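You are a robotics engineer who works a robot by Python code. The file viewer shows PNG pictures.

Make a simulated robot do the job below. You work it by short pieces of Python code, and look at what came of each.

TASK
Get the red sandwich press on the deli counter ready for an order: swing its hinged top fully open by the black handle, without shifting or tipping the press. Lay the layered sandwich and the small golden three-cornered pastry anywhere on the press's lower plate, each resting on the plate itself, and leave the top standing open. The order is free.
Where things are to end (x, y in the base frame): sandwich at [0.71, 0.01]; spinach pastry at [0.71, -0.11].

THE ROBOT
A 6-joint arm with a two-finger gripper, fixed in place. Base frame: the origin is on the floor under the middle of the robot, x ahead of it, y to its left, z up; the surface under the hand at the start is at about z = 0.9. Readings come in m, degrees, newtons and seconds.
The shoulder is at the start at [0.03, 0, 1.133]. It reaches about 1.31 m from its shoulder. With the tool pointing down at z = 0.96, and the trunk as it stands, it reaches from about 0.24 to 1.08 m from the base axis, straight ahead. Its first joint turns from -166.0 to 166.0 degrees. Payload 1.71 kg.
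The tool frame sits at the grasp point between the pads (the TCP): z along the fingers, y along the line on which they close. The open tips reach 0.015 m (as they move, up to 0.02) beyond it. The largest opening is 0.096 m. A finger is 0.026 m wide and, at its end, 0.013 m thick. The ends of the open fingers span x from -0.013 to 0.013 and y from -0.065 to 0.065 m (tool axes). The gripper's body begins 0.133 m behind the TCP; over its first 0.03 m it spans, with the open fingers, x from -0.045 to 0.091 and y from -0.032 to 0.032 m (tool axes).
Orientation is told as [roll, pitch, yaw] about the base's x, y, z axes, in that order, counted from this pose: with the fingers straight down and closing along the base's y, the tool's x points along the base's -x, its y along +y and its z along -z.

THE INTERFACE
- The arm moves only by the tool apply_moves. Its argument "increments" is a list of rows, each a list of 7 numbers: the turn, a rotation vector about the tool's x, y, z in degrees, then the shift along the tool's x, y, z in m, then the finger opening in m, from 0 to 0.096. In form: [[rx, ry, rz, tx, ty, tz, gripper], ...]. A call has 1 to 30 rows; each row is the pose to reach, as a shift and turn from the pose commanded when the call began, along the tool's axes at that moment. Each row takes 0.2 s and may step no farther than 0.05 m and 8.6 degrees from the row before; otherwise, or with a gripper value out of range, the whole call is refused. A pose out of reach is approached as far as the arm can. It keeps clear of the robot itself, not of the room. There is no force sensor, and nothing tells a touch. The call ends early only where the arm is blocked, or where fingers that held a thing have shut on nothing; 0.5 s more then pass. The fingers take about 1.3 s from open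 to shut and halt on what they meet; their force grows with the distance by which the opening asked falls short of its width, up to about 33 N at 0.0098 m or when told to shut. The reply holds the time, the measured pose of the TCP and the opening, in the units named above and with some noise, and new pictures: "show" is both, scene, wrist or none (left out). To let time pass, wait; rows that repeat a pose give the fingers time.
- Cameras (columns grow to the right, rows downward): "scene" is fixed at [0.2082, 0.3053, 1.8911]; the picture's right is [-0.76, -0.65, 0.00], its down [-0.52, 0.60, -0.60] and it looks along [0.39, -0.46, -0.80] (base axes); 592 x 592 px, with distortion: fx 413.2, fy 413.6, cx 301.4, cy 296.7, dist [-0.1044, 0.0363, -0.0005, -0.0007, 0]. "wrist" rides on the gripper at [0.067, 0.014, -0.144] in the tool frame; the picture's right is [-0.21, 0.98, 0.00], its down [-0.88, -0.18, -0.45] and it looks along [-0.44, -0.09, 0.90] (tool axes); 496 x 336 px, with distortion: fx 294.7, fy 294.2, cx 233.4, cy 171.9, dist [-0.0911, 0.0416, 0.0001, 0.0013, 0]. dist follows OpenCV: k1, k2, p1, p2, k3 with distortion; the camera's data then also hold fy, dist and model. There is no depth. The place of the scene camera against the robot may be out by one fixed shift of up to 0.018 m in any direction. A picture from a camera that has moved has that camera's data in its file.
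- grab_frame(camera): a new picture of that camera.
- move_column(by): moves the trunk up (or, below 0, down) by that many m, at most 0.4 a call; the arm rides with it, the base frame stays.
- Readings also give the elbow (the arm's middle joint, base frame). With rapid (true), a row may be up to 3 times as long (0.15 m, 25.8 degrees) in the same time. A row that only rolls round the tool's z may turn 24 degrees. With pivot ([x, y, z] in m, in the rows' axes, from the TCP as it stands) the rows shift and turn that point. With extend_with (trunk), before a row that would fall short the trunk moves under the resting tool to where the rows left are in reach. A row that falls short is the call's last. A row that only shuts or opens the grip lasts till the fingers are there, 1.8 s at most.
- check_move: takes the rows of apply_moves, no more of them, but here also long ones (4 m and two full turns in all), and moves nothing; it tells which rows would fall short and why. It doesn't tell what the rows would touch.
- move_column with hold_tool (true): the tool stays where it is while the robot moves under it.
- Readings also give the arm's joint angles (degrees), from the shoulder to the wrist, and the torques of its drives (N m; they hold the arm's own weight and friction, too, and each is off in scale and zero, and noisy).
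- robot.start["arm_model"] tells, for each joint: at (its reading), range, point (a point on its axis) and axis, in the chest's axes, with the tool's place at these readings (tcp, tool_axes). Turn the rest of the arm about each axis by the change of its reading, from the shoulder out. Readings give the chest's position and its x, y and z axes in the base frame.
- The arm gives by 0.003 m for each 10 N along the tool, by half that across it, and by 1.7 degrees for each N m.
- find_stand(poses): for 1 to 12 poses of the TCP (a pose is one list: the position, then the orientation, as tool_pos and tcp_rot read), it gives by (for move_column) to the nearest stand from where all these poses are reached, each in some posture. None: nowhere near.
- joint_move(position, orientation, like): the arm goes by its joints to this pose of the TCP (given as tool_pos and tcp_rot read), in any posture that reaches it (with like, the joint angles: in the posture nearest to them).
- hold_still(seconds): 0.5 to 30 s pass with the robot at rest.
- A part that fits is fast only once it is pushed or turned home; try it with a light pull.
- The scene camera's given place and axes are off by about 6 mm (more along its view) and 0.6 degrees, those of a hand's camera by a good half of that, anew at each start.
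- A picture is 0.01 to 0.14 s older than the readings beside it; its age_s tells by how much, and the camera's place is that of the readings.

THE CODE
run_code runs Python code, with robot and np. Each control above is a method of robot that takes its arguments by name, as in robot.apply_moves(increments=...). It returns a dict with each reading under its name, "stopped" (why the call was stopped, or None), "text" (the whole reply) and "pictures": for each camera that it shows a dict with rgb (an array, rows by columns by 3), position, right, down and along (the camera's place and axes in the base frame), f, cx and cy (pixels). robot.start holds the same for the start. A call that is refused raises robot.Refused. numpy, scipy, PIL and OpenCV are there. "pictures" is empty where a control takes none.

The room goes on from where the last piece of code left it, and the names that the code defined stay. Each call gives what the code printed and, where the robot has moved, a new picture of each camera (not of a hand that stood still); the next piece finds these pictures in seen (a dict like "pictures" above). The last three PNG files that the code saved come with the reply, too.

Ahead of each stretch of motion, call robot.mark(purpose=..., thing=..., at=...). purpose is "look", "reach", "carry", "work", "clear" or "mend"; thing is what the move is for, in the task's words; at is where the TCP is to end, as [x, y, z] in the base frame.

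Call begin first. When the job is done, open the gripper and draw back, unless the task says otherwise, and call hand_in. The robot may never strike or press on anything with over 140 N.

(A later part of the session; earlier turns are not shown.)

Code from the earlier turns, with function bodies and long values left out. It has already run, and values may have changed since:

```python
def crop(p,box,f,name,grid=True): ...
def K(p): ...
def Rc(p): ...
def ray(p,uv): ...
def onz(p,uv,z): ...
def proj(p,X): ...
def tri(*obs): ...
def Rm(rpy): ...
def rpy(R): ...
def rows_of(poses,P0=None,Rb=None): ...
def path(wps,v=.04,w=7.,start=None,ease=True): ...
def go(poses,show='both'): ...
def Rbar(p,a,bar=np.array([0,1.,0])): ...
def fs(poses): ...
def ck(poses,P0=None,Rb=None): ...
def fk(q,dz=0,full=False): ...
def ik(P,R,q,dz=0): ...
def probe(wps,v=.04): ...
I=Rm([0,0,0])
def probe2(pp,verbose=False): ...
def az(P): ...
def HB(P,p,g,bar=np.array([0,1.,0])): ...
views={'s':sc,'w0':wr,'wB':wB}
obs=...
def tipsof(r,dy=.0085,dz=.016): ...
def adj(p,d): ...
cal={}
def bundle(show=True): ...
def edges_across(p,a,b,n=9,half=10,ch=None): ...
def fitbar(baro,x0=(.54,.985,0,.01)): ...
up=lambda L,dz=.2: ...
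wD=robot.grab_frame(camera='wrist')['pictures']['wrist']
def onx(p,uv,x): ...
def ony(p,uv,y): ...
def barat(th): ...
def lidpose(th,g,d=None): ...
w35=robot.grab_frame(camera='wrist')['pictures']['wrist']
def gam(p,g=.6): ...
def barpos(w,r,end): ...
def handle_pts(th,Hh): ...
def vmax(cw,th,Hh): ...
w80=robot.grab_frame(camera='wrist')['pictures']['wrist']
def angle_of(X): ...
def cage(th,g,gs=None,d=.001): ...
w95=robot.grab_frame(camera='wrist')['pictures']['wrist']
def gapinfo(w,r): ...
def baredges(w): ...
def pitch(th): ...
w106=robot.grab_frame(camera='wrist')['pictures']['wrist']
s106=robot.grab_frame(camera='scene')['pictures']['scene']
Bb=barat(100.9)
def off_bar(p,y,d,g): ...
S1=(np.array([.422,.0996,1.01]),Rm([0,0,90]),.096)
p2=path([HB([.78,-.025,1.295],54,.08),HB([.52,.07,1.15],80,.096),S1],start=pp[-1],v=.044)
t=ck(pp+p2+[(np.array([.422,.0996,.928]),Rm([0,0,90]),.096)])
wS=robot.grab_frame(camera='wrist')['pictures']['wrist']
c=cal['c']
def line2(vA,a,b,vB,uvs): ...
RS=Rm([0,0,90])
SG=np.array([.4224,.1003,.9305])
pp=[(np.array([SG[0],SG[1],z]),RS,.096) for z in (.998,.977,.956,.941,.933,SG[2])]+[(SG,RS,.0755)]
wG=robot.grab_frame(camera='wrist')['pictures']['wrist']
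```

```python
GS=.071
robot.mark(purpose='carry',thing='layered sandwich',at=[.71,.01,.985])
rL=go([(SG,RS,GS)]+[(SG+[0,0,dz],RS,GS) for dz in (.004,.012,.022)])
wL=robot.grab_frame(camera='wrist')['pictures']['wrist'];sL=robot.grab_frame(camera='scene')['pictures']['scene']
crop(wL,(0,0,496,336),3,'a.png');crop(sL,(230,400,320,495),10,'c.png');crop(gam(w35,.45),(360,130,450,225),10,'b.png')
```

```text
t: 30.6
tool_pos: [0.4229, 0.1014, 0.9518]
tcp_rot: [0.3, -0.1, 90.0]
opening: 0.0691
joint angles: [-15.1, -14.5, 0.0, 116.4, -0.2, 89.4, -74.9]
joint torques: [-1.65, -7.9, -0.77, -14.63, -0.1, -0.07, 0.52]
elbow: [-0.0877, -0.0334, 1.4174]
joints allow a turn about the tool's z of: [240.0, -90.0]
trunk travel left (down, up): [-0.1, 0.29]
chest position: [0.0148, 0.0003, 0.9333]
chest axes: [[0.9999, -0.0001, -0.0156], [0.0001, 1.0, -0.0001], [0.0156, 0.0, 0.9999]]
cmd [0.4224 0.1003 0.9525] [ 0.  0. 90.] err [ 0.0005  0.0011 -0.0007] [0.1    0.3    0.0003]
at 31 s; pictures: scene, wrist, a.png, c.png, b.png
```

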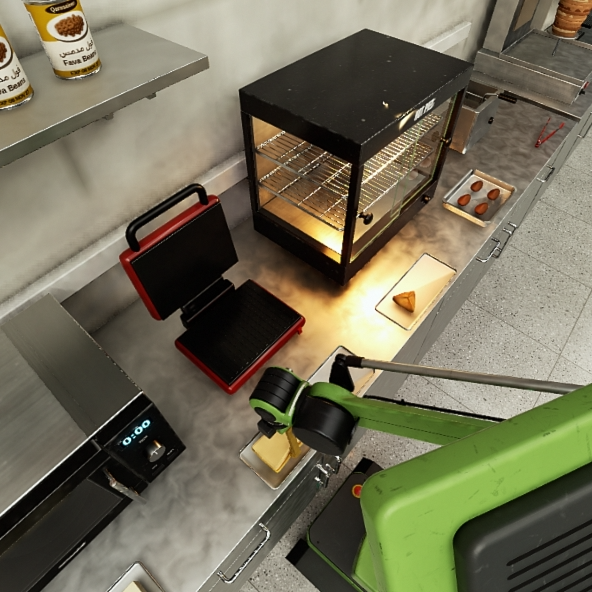

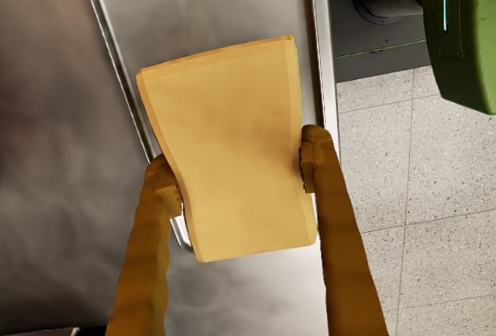

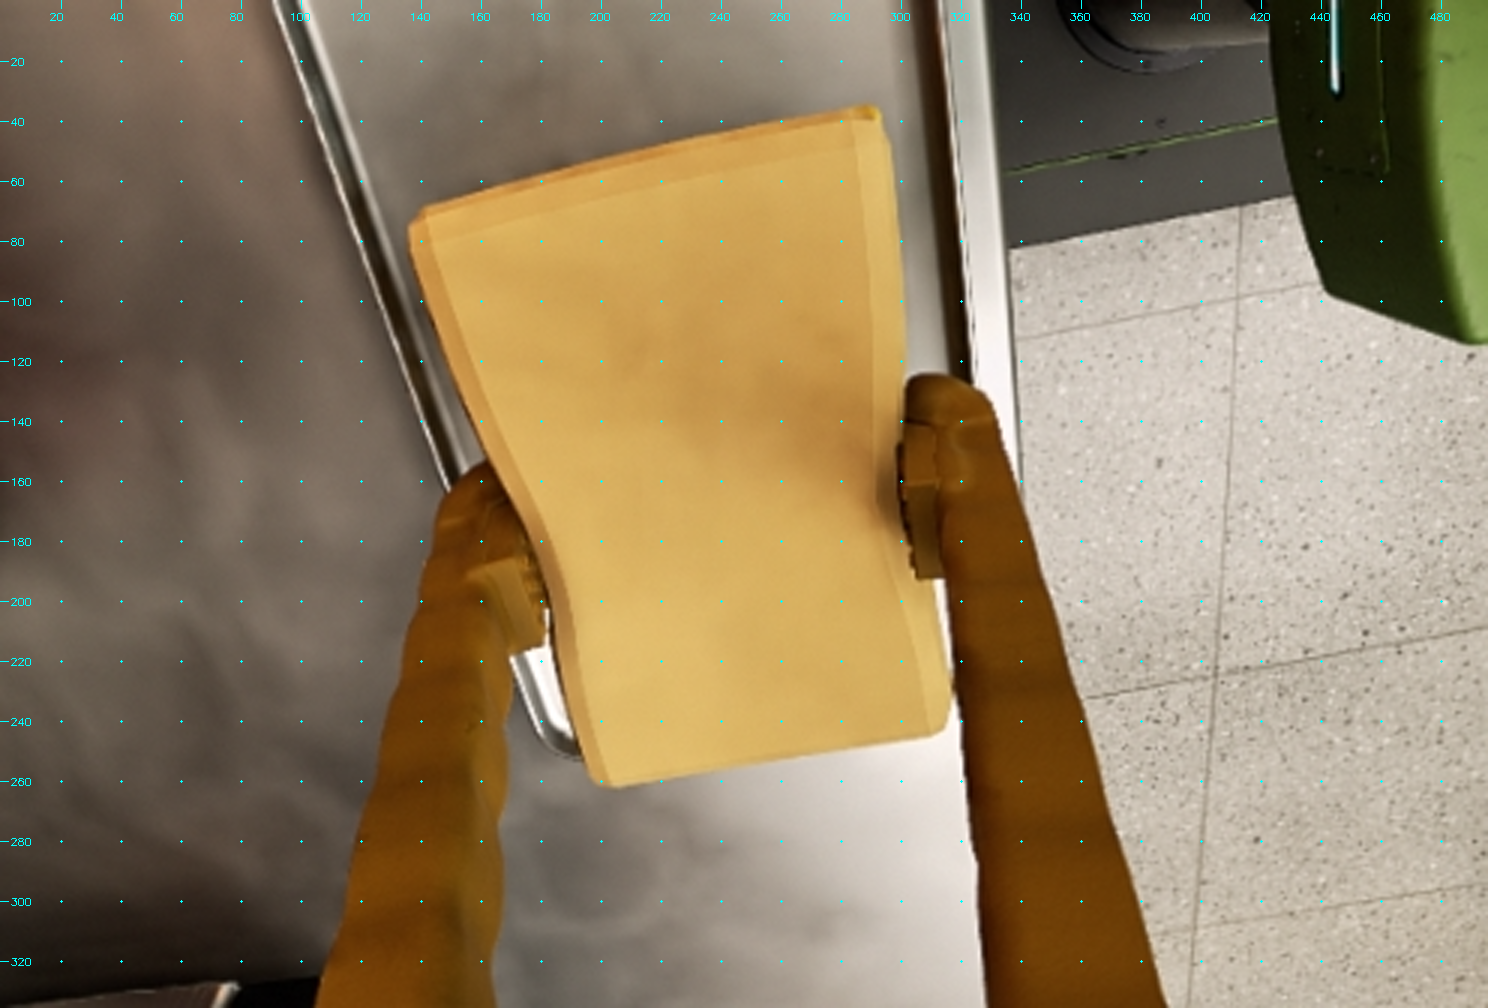

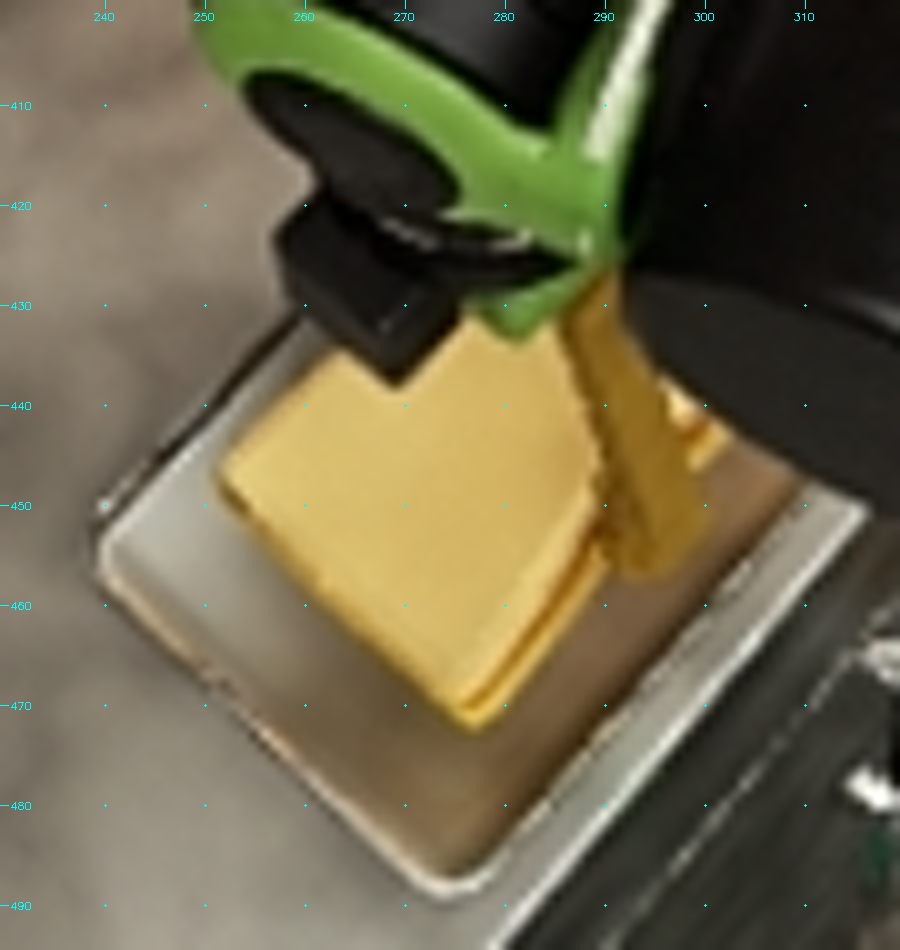

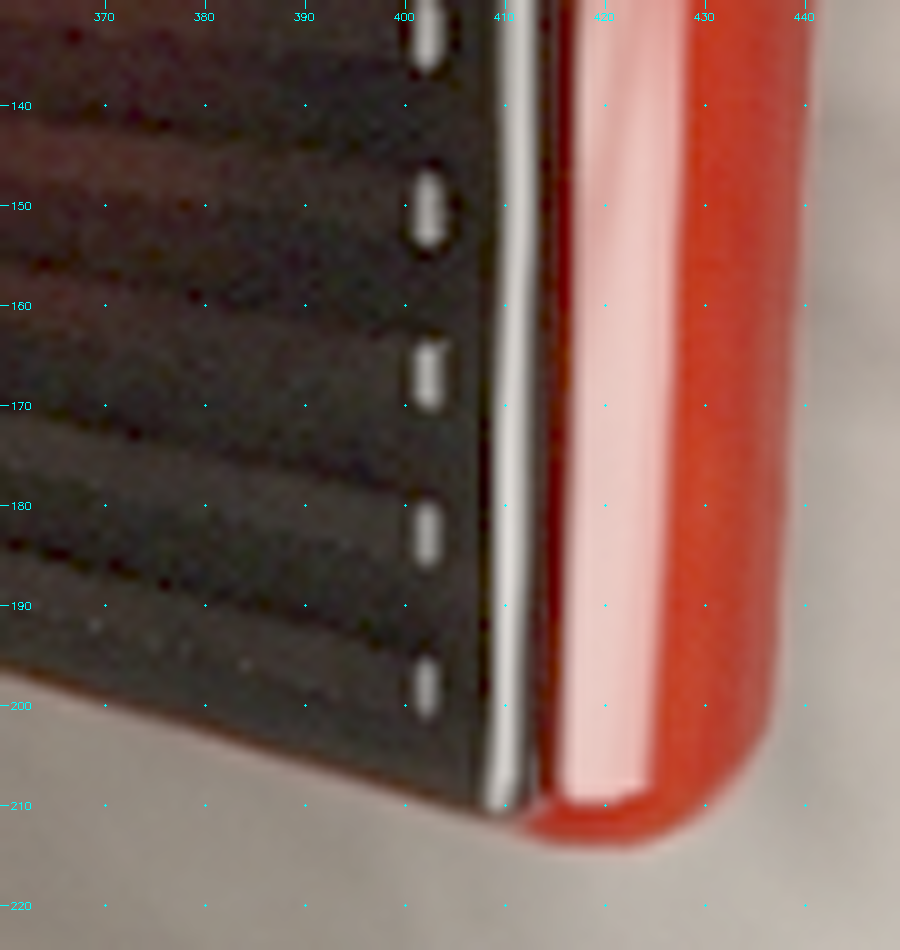

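```python
import time
def ends(w):
    im=w['rgb'].astype(float);sat=(im[...,0]-im[...,2])/(im[...,0]+1);out=[]
    for u in (215,250,280):
        col=sat[:,u]>.4;v=150
        a=v-np.argmin(col[v::-1]);b=v+np.argmin(col[v:]);out.append((int(a),int(b)))
    row=sat[95]>.4;out.append((int(220-np.argmin(row[220::-1])),int(220+np.argmin(row[220:]))))
    return out
print(ends(wG));print(ends(wL));print(ends(seen['wrist']))
g=robot.grab_frame(camera='wrist');print(g['text']);print(ends(g['pictures']['wrist']))
c=cal['c'];cw35=adj(w35,cal['w']);cw80=adj(w80,cal['w']);cw95=adj(w95,cal['w']);cw106=adj(w106,cal['w'])
print('corner',tri((c['s'],(228.8,384)),(cw35,(409.7,210.5)),(c['wS'],(1,164.5))))
print('rib end',tri((cw80,(393,55)),(cw95,(449,47.5)),(cw106,(473,43))))
for z in (.951,.955,.959): print(z,onz(cw35,(402.3,198),z),onz(c['s'],(231.4,377.2),z))
```

```text
[(47, 268), (40, 263), (34, 258), (130, 304)]
[(47, 260), (40, 254), (35, 250), (138, 301)]
[(47, 260), (40, 254), (35, 250), (138, 301)]
taken
[(47, 260), (40, 254), (35, 250), (138, 301)]
corner (array([0.6096, 0.0855, 0.95  ]), [0.001, 0.0009, 0.0005])
rib end (array([ 0.7987, -0.0552,  0.9552]), [0.0006, 0.0009, 0.0014])
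0.951 [0.6181 0.0719 0.951 ] [0.6166 0.0686 0.951 ]
0.955 [0.6161 0.0694 0.955 ] [0.6148 0.0696 0.955 ]
0.959 [0.614  0.0668 0.959 ] [0.613  0.0706 0.959 ]
at 31 s; pictures: none, as the robot has not moved
```

```python
SP=np.array([.709,.0095,.984])
pp=path([(np.array([.445,.094,1.005]),RS,GS),(np.array([.57,.054,1.035]),RS,GS),(np.array([.695,.014,1.018]),RS,GS),(SP+[0,0,.006],RS,GS)],v=.028)+[(SP,RS,GS)]
for q in pp: print(q[0])
t=ck(pp);assert t.startswith('every'),t
robot.mark(purpose='carry',thing='layered sandwich',at=[float(x) for x in SP])
rP=go(pp)
wP=robot.grab_frame(camera='wrist')['pictures']['wrist'];sP=robot.grab_frame(camera='scene')['pictures']['scene']
print(ends(wP))
crop(wP,(0,0,496,336),3,'a.png');crop(sP,(160,270,320,405),7,'b.png');crop(sL,(368,270,438,336),14,'c.png')
```

```text
[0.4262 0.0993 0.9679]
[0.4369 0.0963 0.9951]
[0.4514 0.0921 1.0092]
[0.4726 0.0855 1.0186]
[0.499  0.077  1.0262]
[0.5278 0.0677 1.0317]
[0.5563 0.0584 1.0346]
[0.5829 0.0499 1.0348]
[0.6116 0.0407 1.0335]
[0.6407 0.0314 1.0306]
[0.6675 0.0228 1.0263]
[0.6892 0.0159 1.0204]
[0.7038 0.0112 1.0049]
[0.709  0.0095 0.99  ]
[0.709  0.0095 0.984 ]
t: 34.0
tool_pos: [0.7076, 0.0092, 0.9853]
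tcp_rot: [0.3, -0.1, 90.0]
opening: 0.0696
joint angles: [-0.9, 15.1, 0.0, 111.2, 0.0, 89.3, -89.1]
joint torques: [-1.6, -26.62, -0.84, -14.08, -0.08, -0.14, 0.5]
elbow: [0.1626, -0.0012, 1.4146]
joints allow a turn about the tool's z of: [260.0, -80.0]
trunk travel left (down, up): [-0.1, 0.29]
chest position: [0.0149, 0.0003, 0.9334]
chest axes: [[0.9999, -0.0001, -0.0157], [0.0001, 1.0, 0.0], [0.0157, 0.0, 0.9999]]
cmd [0.709  0.0095 0.984 ] [ 0.  0. 90.] err [-0.0014 -0.0003  0.0013] [0.1    0.3    0.0003]
[(44, 268), (36, 263), (30, 257), (130, 309)]
at 34 s; pictures: scene, wrist, a.png, b.png, c.png
```

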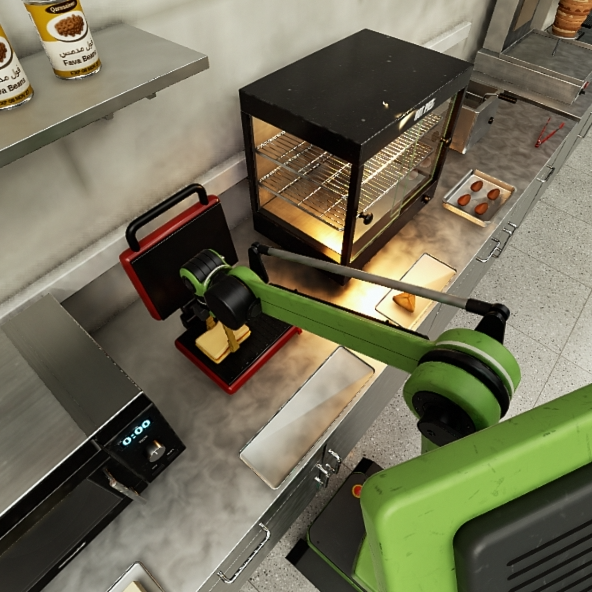

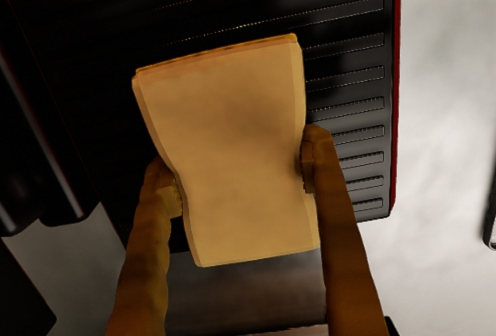

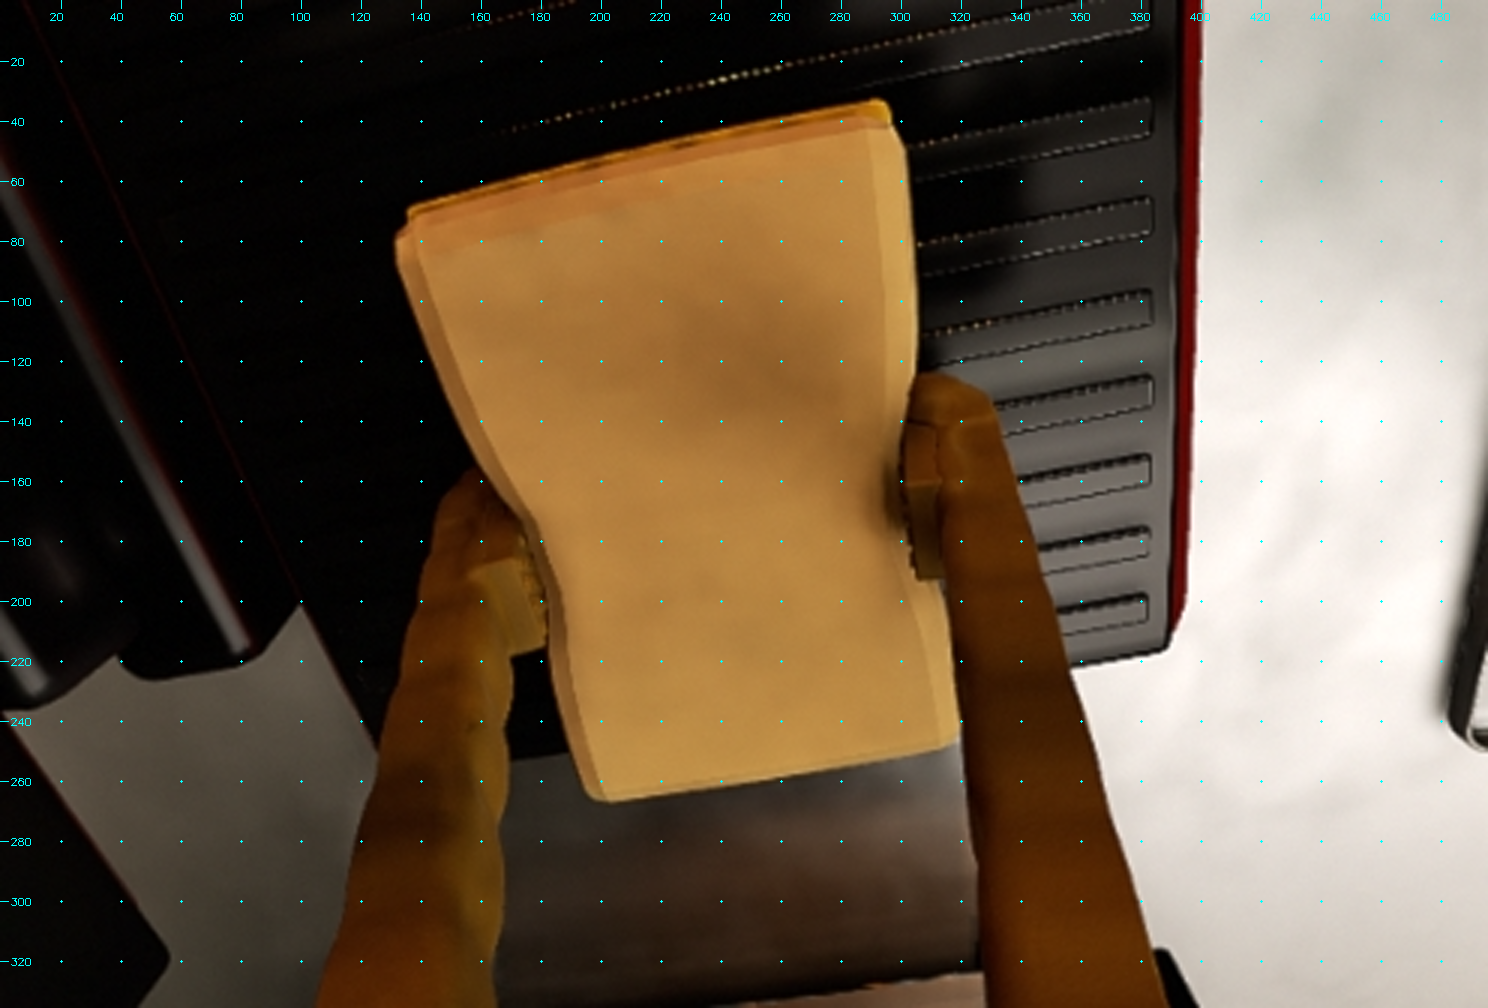

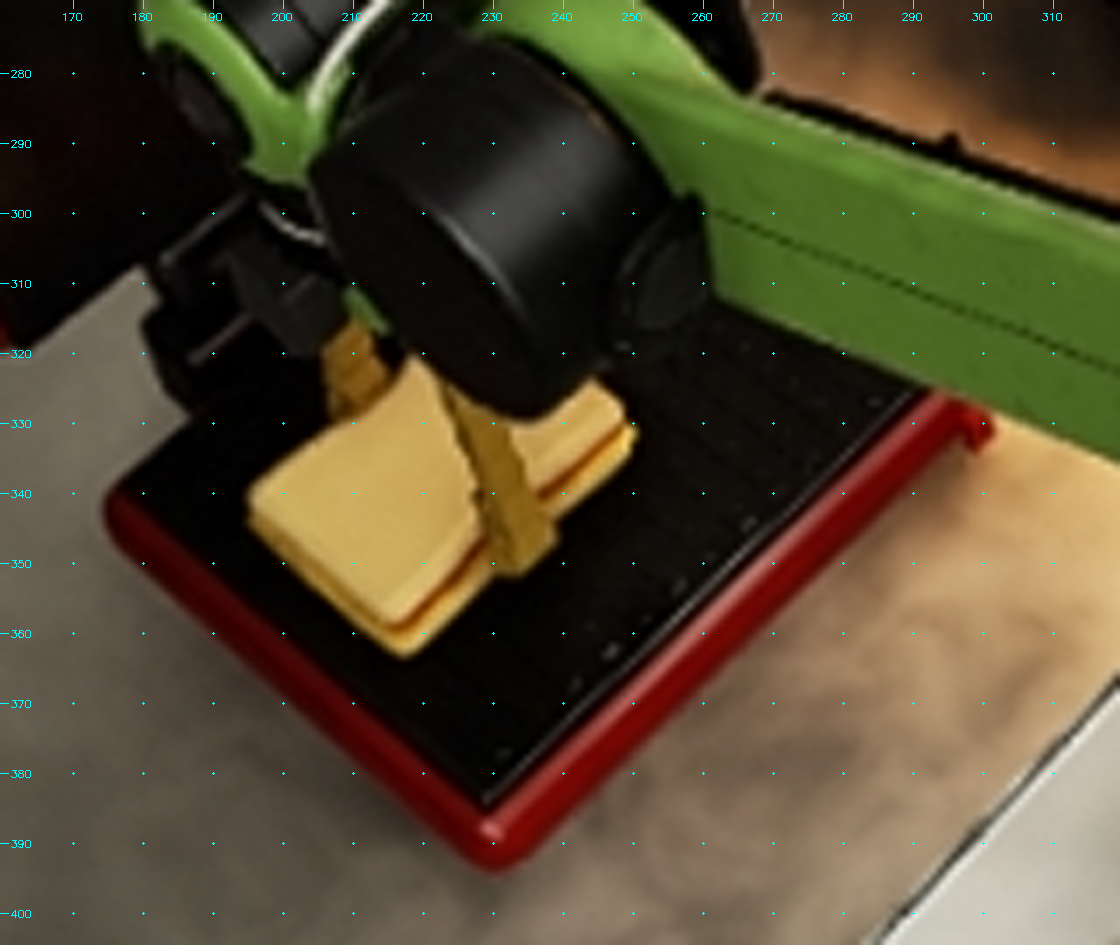

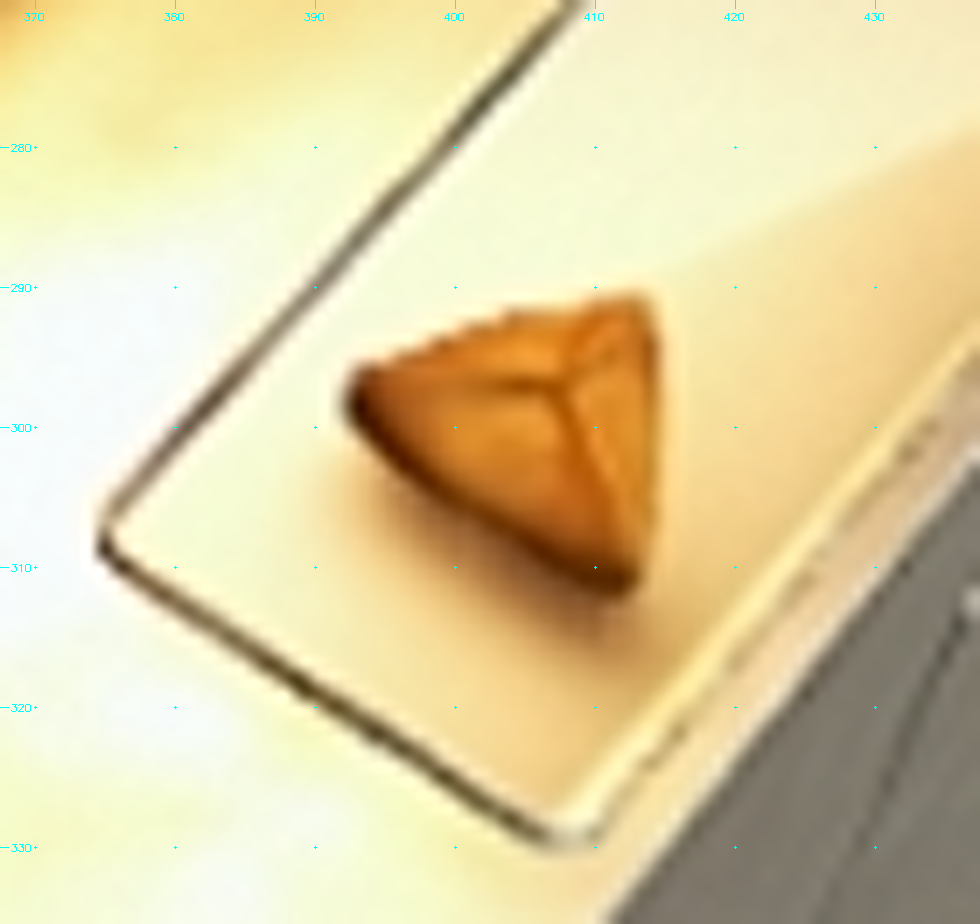

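```python
V=np.array([onz(c['s'],uv,.910) for uv in [(392,298),(413.7,290.7),(412,311.5)]]);print(V,V.mean(0))
print(onz(c['w0'],(243,1),.91))
PC=np.array([V[:,0].mean(),(V[1,1]+(V[0,1]+V[2,1])/2)/2,0])
p1=[(SP,RS,.096)]+[(SP+[0,0,dz],RS,.096) for dz in (.008,.028,.05)]
P1=(PC+[0,0,1.0],I,.096)
for mid in ([.53,-.2,1.05],[.545,-.2,1.045],[.56,-.2,1.04]):
    p2=path([(np.array([.675,-.03,1.06]),Rm([0,0,82]),.096),(np.array(mid),Rm([0,0,48]),.096),(np.array([.45,-.37,1.02]),Rm([0,0,14]),.096),P1],start=p1[-1],v=.044,w=7.8)
    t=ck(p1+p2+[(PC+[0,0,.92],I,.09)]);print(mid,len(p2),t)
    if t.startswith('every'): break
assert t.startswith('every')
print('clear',min(np.linalg.norm(q[0][:2]-[.6,-.37]) for q in p2),min(np.linalg.norm(q[0][:2]-[.57,-.414]) for q in p2))
robot.mark(purpose='clear',thing='layered sandwich',at=[float(x) for x in p1[-1][0]])
r=go(p1,show='none')
wR=robot.grab_frame(camera='wrist')['pictures']['wrist']
assert r['stopped'] is None
robot.mark(purpose='reach',thing='three-cornered spinach pastry',at=[float(PC[0]),float(PC[1]),.923])
rQ=go(p2)
wQ=robot.grab_frame(camera='wrist')['pictures']['wrist'];sQ=robot.grab_frame(camera='scene')['pictures']['scene']
crop(wR,(0,0,496,336),2,'a.png');crop(wQ,(110,0,330,200),5,'b.png')
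```

```text
[[ 0.4616 -0.4332  0.91  ]
 [ 0.4265 -0.5004  0.91  ]
 [ 0.3898 -0.4307  0.91  ]] [ 0.426  -0.4547  0.91  ]
[ 0.4573 -0.4296  0.91  ]
[0.53, -0.2, 1.05] 15 every row is in reach
clear 0.14155566960567093 0.12788179573404737
t: 35.7
tool_pos: [0.7075, 0.011, 1.0328]
tcp_rot: [0.3, 0.0, 90.0]
opening: 0.0959
joint angles: [-1.0, 13.3, 0.0, 105.4, 0.0, 89.4, -89.0]
joint torques: [-0.73, -25.65, -0.91, -15.79, -0.13, 0.0, 0.4]
elbow: [0.1456, 0.0001, 1.4204]
joints allow a turn about the tool's z of: [260.0, -80.0]
trunk travel left (down, up): [-0.1, 0.29]
chest position: [0.015, 0.0003, 0.9333]
chest axes: [[0.9999, -0.0001, -0.0159], [0.0001, 1.0, 0.0], [0.0159, 0.0, 0.9999]]
cmd [0.709  0.0095 1.034 ] [ 0.  0. 90.] err [-0.0015  0.0015 -0.0012] [0.  0.3 0. ]
t: 39.2
tool_pos: [0.4246, -0.4646, 1.0006]
tcp_rot: [0.2, 0.1, -0.1]
opening: 0.0959
joint angles: [51.1, 8.0, 0.0, 111.4, 0.8, 89.7, -51.1]
joint torques: [-0.86, -21.67, -1.04, -14.39, -0.06, -0.07, 0.51]
elbow: [0.0745, -0.0528, 1.4245]
joints allow a turn about the tool's z of: [220.0, -120.0]
trunk travel left (down, up): [-0.1, 0.29]
chest position: [0.0147, 0.0003, 0.9333]
chest axes: [[0.9999, 0.0001, -0.0156], [-0.0001, 1.0, -0.0001], [0.0156, 0.0001, 0.9999]]
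cmd [ 0.426  -0.4661  1.    ] [ 0.  0. -0.] err [-0.0014  0.0015  0.0006] [ 0.2001  0.0998 -0.1002]
at 39 s; pictures: scene, wrist, a.png, b.png
```

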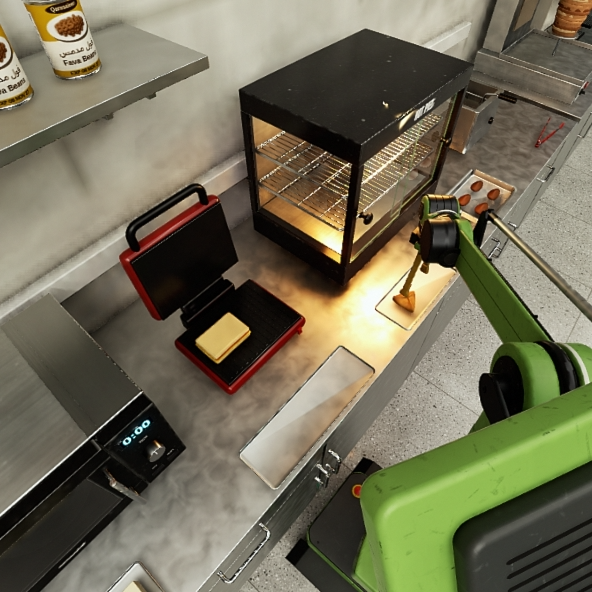

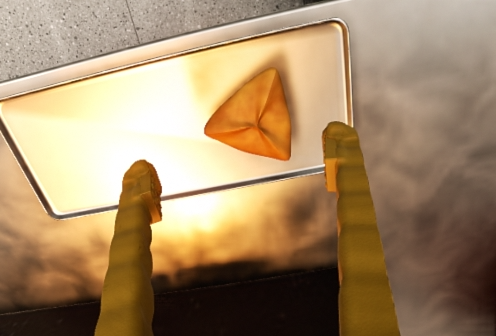

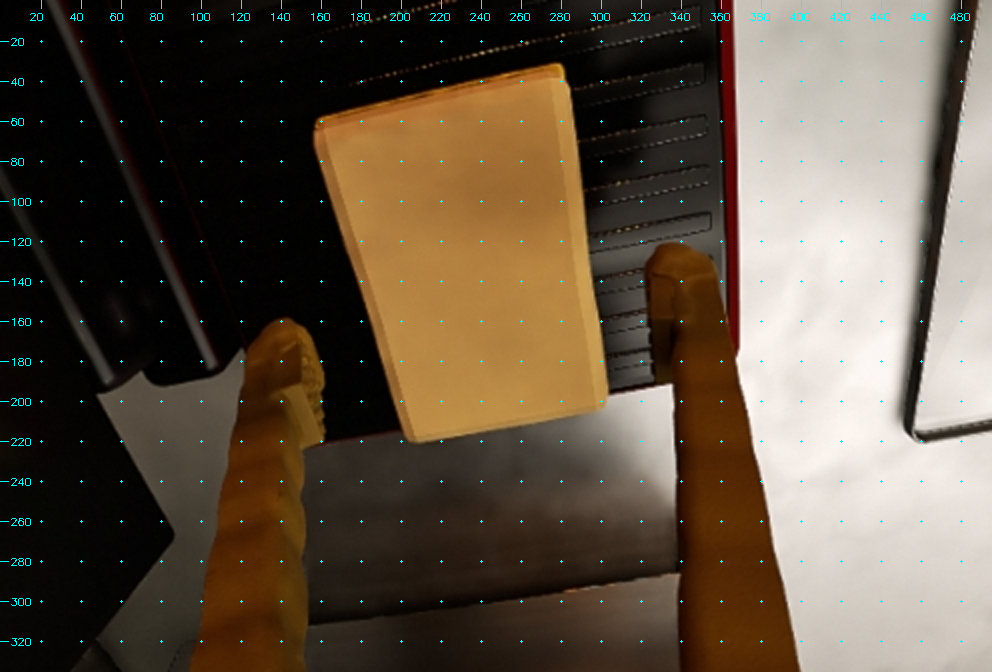

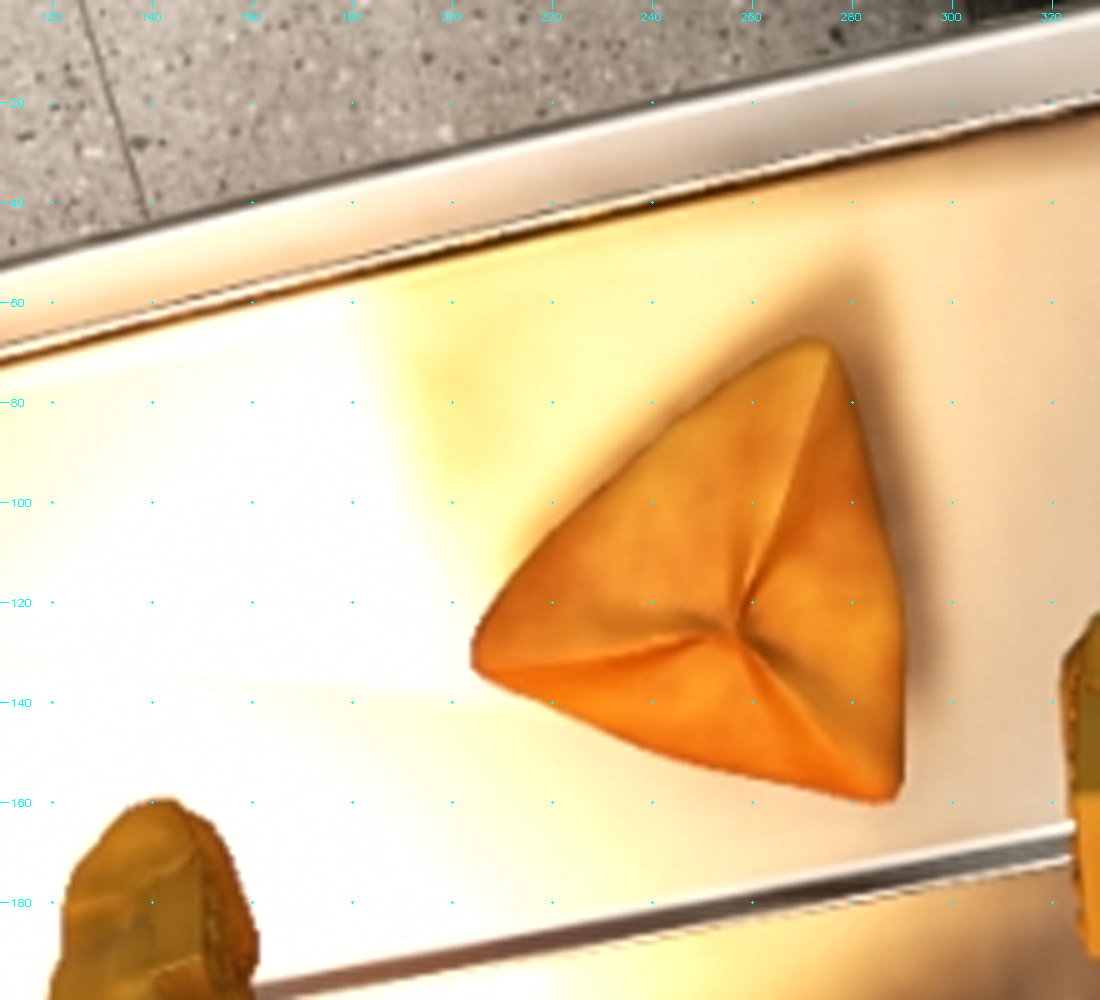

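```python
views['wQ']=wQ
obs['apex']={'s':(407.3,297.2),'wQ':(256.5,125.5)}
obs['v1']={'s':(392.6,297.3),'wQ':(288,159)}
obs['v2']={'s':(413.3,290.8),'wQ':(204,132)}
obs['v3']={'s':(412.4,310.5),'wQ':(275,68)}
obs['t2b']['wQ']=(53,217)
obs['t2d']={'s':(408.3,330),'wQ':(344.5,21)}
bundle(False);c=cal['c']
for n in ('apex','v1','v2','v3','t2b','t2d'): print(n,cal['X'][n],[round(float(np.linalg.norm(proj(c[v],cal['X'][n])[0]-uv)),1) for v,uv in obs[n].items()])
out=[(203.7,130),(210,117),(230,97),(250,79),(272,67),(278,72),(284,93),(289,113),(290.5,135),(290,156),(286,160),(250,152.5),(225,143)]
for z in (.908,.914):
    O=np.array([onz(c['wQ'],uv,z) for uv in out]);print(O)
cwR=adj(wR,cal['w']);print('sandwich',np.array([onz(cwR,uv,.989) for uv in [(157,65),(283,38),(302,202),(203,219)]]))
```

```text
scene [ 0.012   0.0054 -0.0034] [-0.2573  0.4101 -0.1727] wrist [-0.     -0.0009  0.0004] [ 0.0128 -0.3157 -0.1726]
apex [ 0.4238 -0.4475  0.9334] [0.1, 0.0]
v1 [ 0.4603 -0.4269  0.9232] [0.5, 0.1]
v2 [ 0.4244 -0.4889  0.9214] [0.3, 0.1]
v3 [ 0.3878 -0.4264  0.9201] [0.6, 0.1]
t2b [ 0.4821 -0.6621  0.9086] [0.2, 0.5, 0.2]
t2d [ 0.3662 -0.37    0.9076] [0.4, 0.1]
[[ 0.4267 -0.491   0.908 ]
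 [ 0.417  -0.4832  0.908 ]
 [ 0.4043 -0.4637  0.908 ]
 [ 0.3937 -0.4455  0.908 ]
 [ 0.3882 -0.4273  0.908 ]
 [ 0.3928 -0.4233  0.908 ]
 [ 0.4098 -0.421   0.908 ]
 [ 0.4268 -0.4192  0.908 ]
 [ 0.446  -0.4204  0.908 ]
 [ 0.4651 -0.4232  0.908 ]
 [ 0.4682 -0.4272  0.908 ]
 [ 0.4547 -0.4568  0.908 ]
 [ 0.4418 -0.4761  0.908 ]]
[[ 0.4249 -0.49    0.914 ]
 [ 0.4154 -0.4824  0.914 ]
 [ 0.4031 -0.4633  0.914 ]
 [ 0.3928 -0.4456  0.914 ]
 [ 0.3874 -0.4279  0.914 ]
 [ 0.3919 -0.424   0.914 ]
 [ 0.4085 -0.4218  0.914 ]
 [ 0.425  -0.42    0.914 ]
 [ 0.4437 -0.4212  0.914 ]
 [ 0.4623 -0.4239  0.914 ]
 [ 0.4653 -0.4277  0.914 ]
 [ 0.4522 -0.4567  0.914 ]
 [ 0.4396 -0.4754  0.914 ]]
sandwich [[ 0.7442 -0.0475  0.989 ]
 [ 0.6664 -0.0467  0.989 ]
 [ 0.6678  0.0695  0.989 ]
 [ 0.7449  0.0693  0.989 ]]
at 39 s; pictures: none, as the robot has not moved
```

```python
PG=np.array([.4252,-.4553,.9235]);GP=.065
robot.mark(purpose='reach',thing='three-cornered spinach pastry',at=[float(x) for x in PG])
pp=[(np.array([PG[0],y,z]),I,g) for y,z,g in ((-.463,.989,.096),(-.458,.969,.096),(PG[1],.949,.096),(PG[1],.934,.096),(PG[1],.926,.096),(PG[1],PG[2],.096))]+[(PG,I,GP)]
t=ck(pp);assert t.startswith('every'),t
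rH=go(pp)
wH=robot.grab_frame(camera='wrist')['pictures']['wrist']
crop(wH,(110,50,370,260),4,'a.png')
```

```text
t: 45.8
tool_pos: [0.4241, -0.4547, 0.9243]
tcp_rot: [0.0, 0.2, 0.0]
opening: 0.0648
joint angles: [50.3, 11.2, 0.0, 121.3, 0.5, 89.6, -50.3]
joint torques: [-0.98, -22.55, -0.92, -13.59, -0.12, -0.05, 0.49]
elbow: [0.0905, -0.0752, 1.4237]
joints allow a turn about the tool's z of: [220.0, -120.0]
trunk travel left (down, up): [-0.1, 0.29]
chest position: [0.0148, 0.0002, 0.9333]
chest axes: [[0.9999, 0.0001, -0.0156], [-0.0001, 1.0, 0.0], [0.0156, 0.0, 0.9999]]
cmd [ 0.4252 -0.4553  0.9235] [0. 0. 0.] err [-0.0011  0.0006  0.0008] [0.  0.2 0. ]
at 46 s; pictures: scene, wrist, a.png
```

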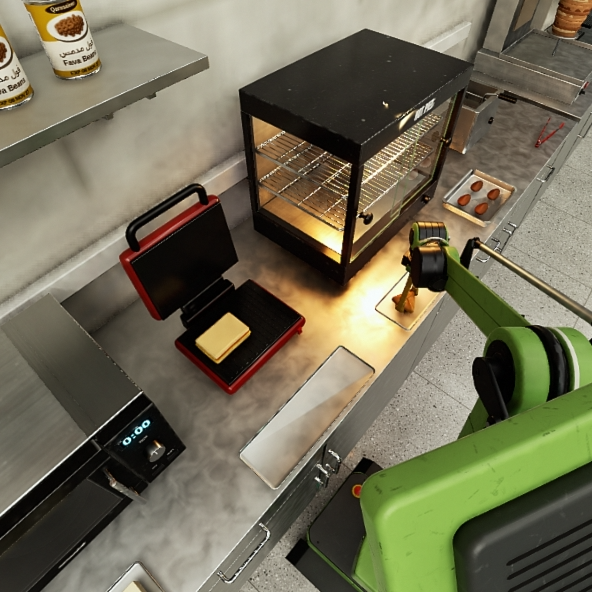

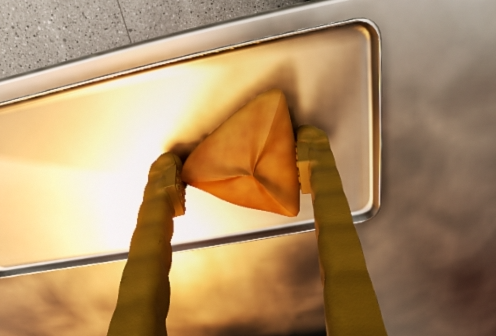

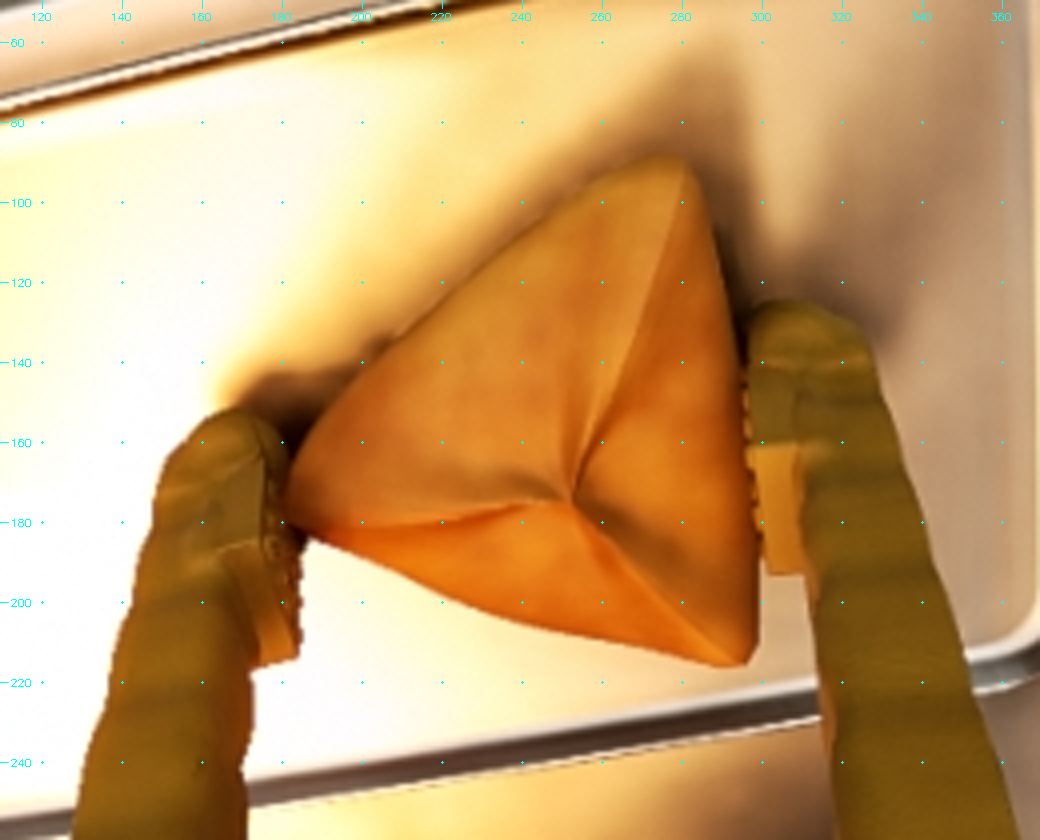

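```python
GP=.059
robot.mark(purpose='carry',thing='three-cornered spinach pastry',at=[.71,-.116,.977])
rJ=go([(PG,I,GP)]+[(PG+[0,0,dz],I,GP) for dz in (.004,.012,.022)])
wJ=robot.grab_frame(camera='wrist')['pictures']['wrist'];sJ=robot.grab_frame(camera='scene')['pictures']['scene']
crop(wJ,(110,50,370,260),4,'a.png');crop(sJ,(368,270,438,336),12,'c.png')
```

```text
t: 47.7
tool_pos: [0.4239, -0.4541, 0.9464]
tcp_rot: [0.0, 0.3, 0.0]
opening: 0.0594
joint angles: [50.3, 9.8, 0.0, 118.5, 0.5, 89.6, -50.3]
joint torques: [-1.2, -22.28, -0.75, -13.87, -0.11, 0.01, 0.49]
elbow: [0.0847, -0.0654, 1.4237]
joints allow a turn about the tool's z of: [220.0, -120.0]
trunk travel left (down, up): [-0.1, 0.29]
chest position: [0.0149, 0.0001, 0.9333]
chest axes: [[0.9999, 0.0001, -0.0157], [-0.0001, 1.0, 0.0002], [0.0157, -0.0002, 0.9999]]
cmd [ 0.4252 -0.4553  0.9455] [0. 0. 0.] err [-0.0013  0.0012  0.0009] [0.  0.3 0. ]
at 48 s; pictures: scene, wrist, a.png, c.png
```

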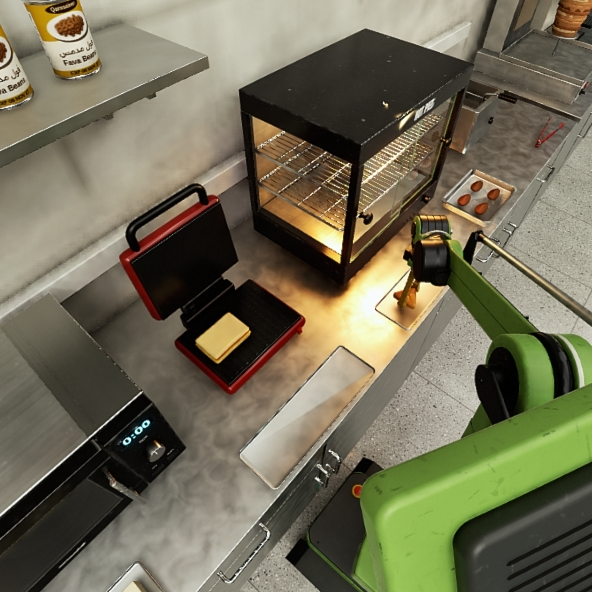

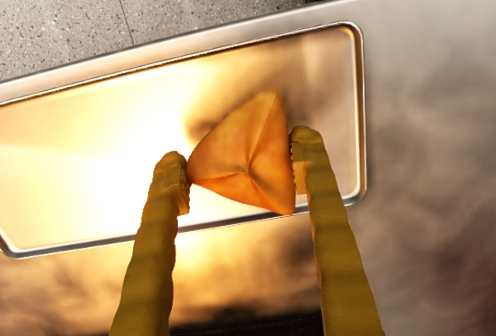

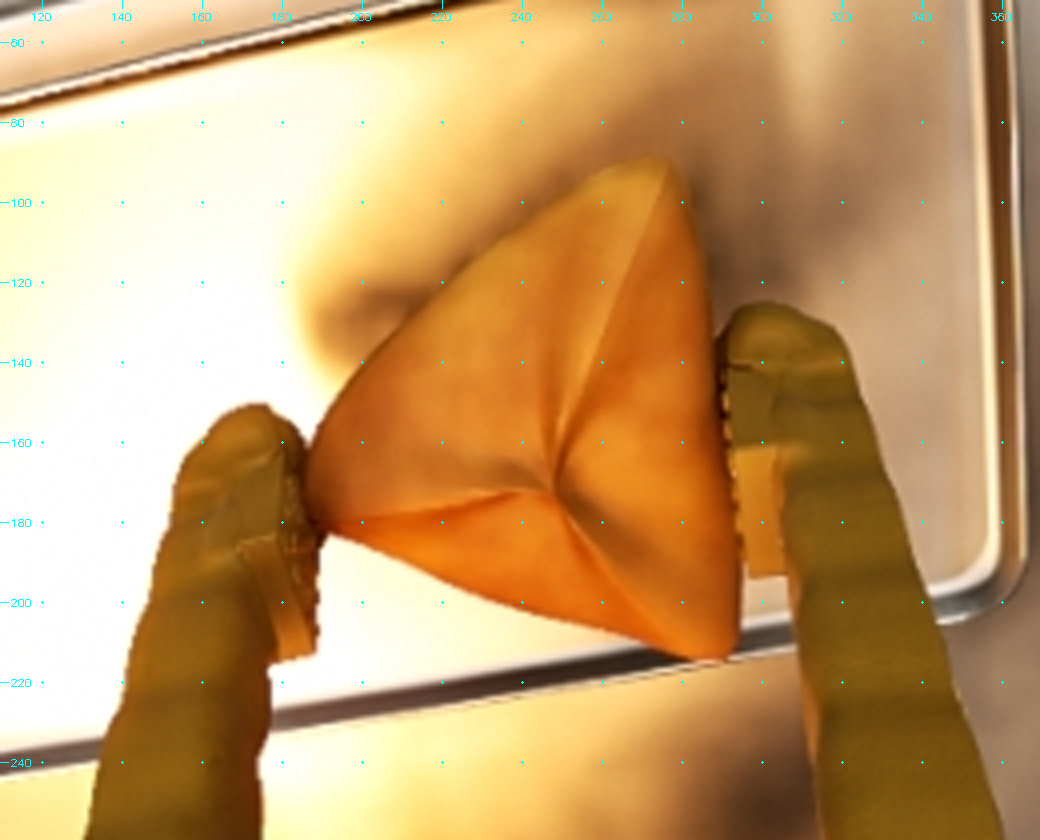

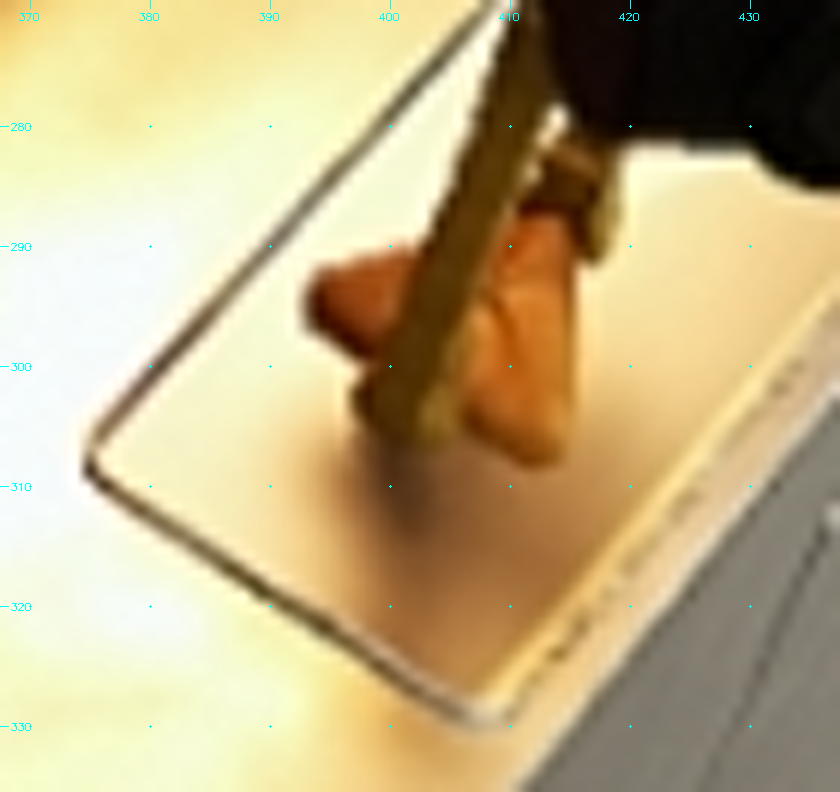

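```python
PP=np.array([.711,-.119,.977])
pp=path([(np.array([.432,-.43,.995]),I,GP),(np.array([.462,-.34,1.02]),I,GP),(np.array([.555,-.205,1.03]),I,GP),(np.array([.695,-.124,1.012]),I,GP),(PP+[0,0,.006],I,GP)],v=.032)+[(PP,I,GP)]
for q in pp: print(q[0])
t=ck(pp);assert t.startswith('every'),t
robot.mark(purpose='carry',thing='three-cornered spinach pastry',at=[float(x) for x in PP])
rK=go(pp)
wK=robot.grab_frame(camera='wrist')['pictures']['wrist'];sK=robot.grab_frame(camera='scene')['pictures']['scene']
crop(wK,(110,50,370,260),4,'a.png');crop(sK,(160,270,320,405),7,'b.png')
```

```text
[ 0.4264 -0.4502  0.9621]
[ 0.4303 -0.436   0.9893]
[ 0.436  -0.416   1.0025]
[ 0.4446 -0.3876  1.0116]
[ 0.4552 -0.3567  1.0177]
[ 0.467  -0.3291  1.0213]
[ 0.481  -0.3021  1.0241]
[ 0.4972 -0.2753  1.0265]
[ 0.5151 -0.2496  1.0284]
[ 0.5344 -0.226   1.0296]
[ 0.5546 -0.2053  1.03  ]
[ 0.5783 -0.1865  1.0295]
[ 0.6063 -0.1681  1.0278]
[ 0.6358 -0.1514  1.0248]
[ 0.6638 -0.1372  1.0205]
[ 0.6875 -0.1268  1.0147]
[ 0.7044 -0.1208  0.999 ]
[ 0.711 -0.119  0.983]
[ 0.711 -0.119  0.977]
t: 51.8
tool_pos: [0.7102, -0.119, 0.9781]
tcp_rot: [0.0, 0.3, 0.0]
opening: 0.0594
joint angles: [10.1, 16.8, 0.0, 111.7, 0.1, 89.4, -10.2]
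joint torques: [-0.42, -27.08, -1.14, -14.04, -0.1, -0.13, 0.45]
elbow: [0.1722, -0.0269, 1.4104]
joints allow a turn about the tool's z of: [180.0, -160.0]
trunk travel left (down, up): [-0.1, 0.29]
chest position: [0.0149, 0.0003, 0.9334]
chest axes: [[0.9999, 0.0, -0.0157], [0.0, 1.0, -0.0001], [0.0157, 0.0001, 0.9999]]
cmd [ 0.711 -0.119  0.977] [0. 0. 0.] err [-0.0008  0.      0.0011] [0.  0.3 0. ]
at 52 s; pictures: scene, wrist, a.png, b.png
```

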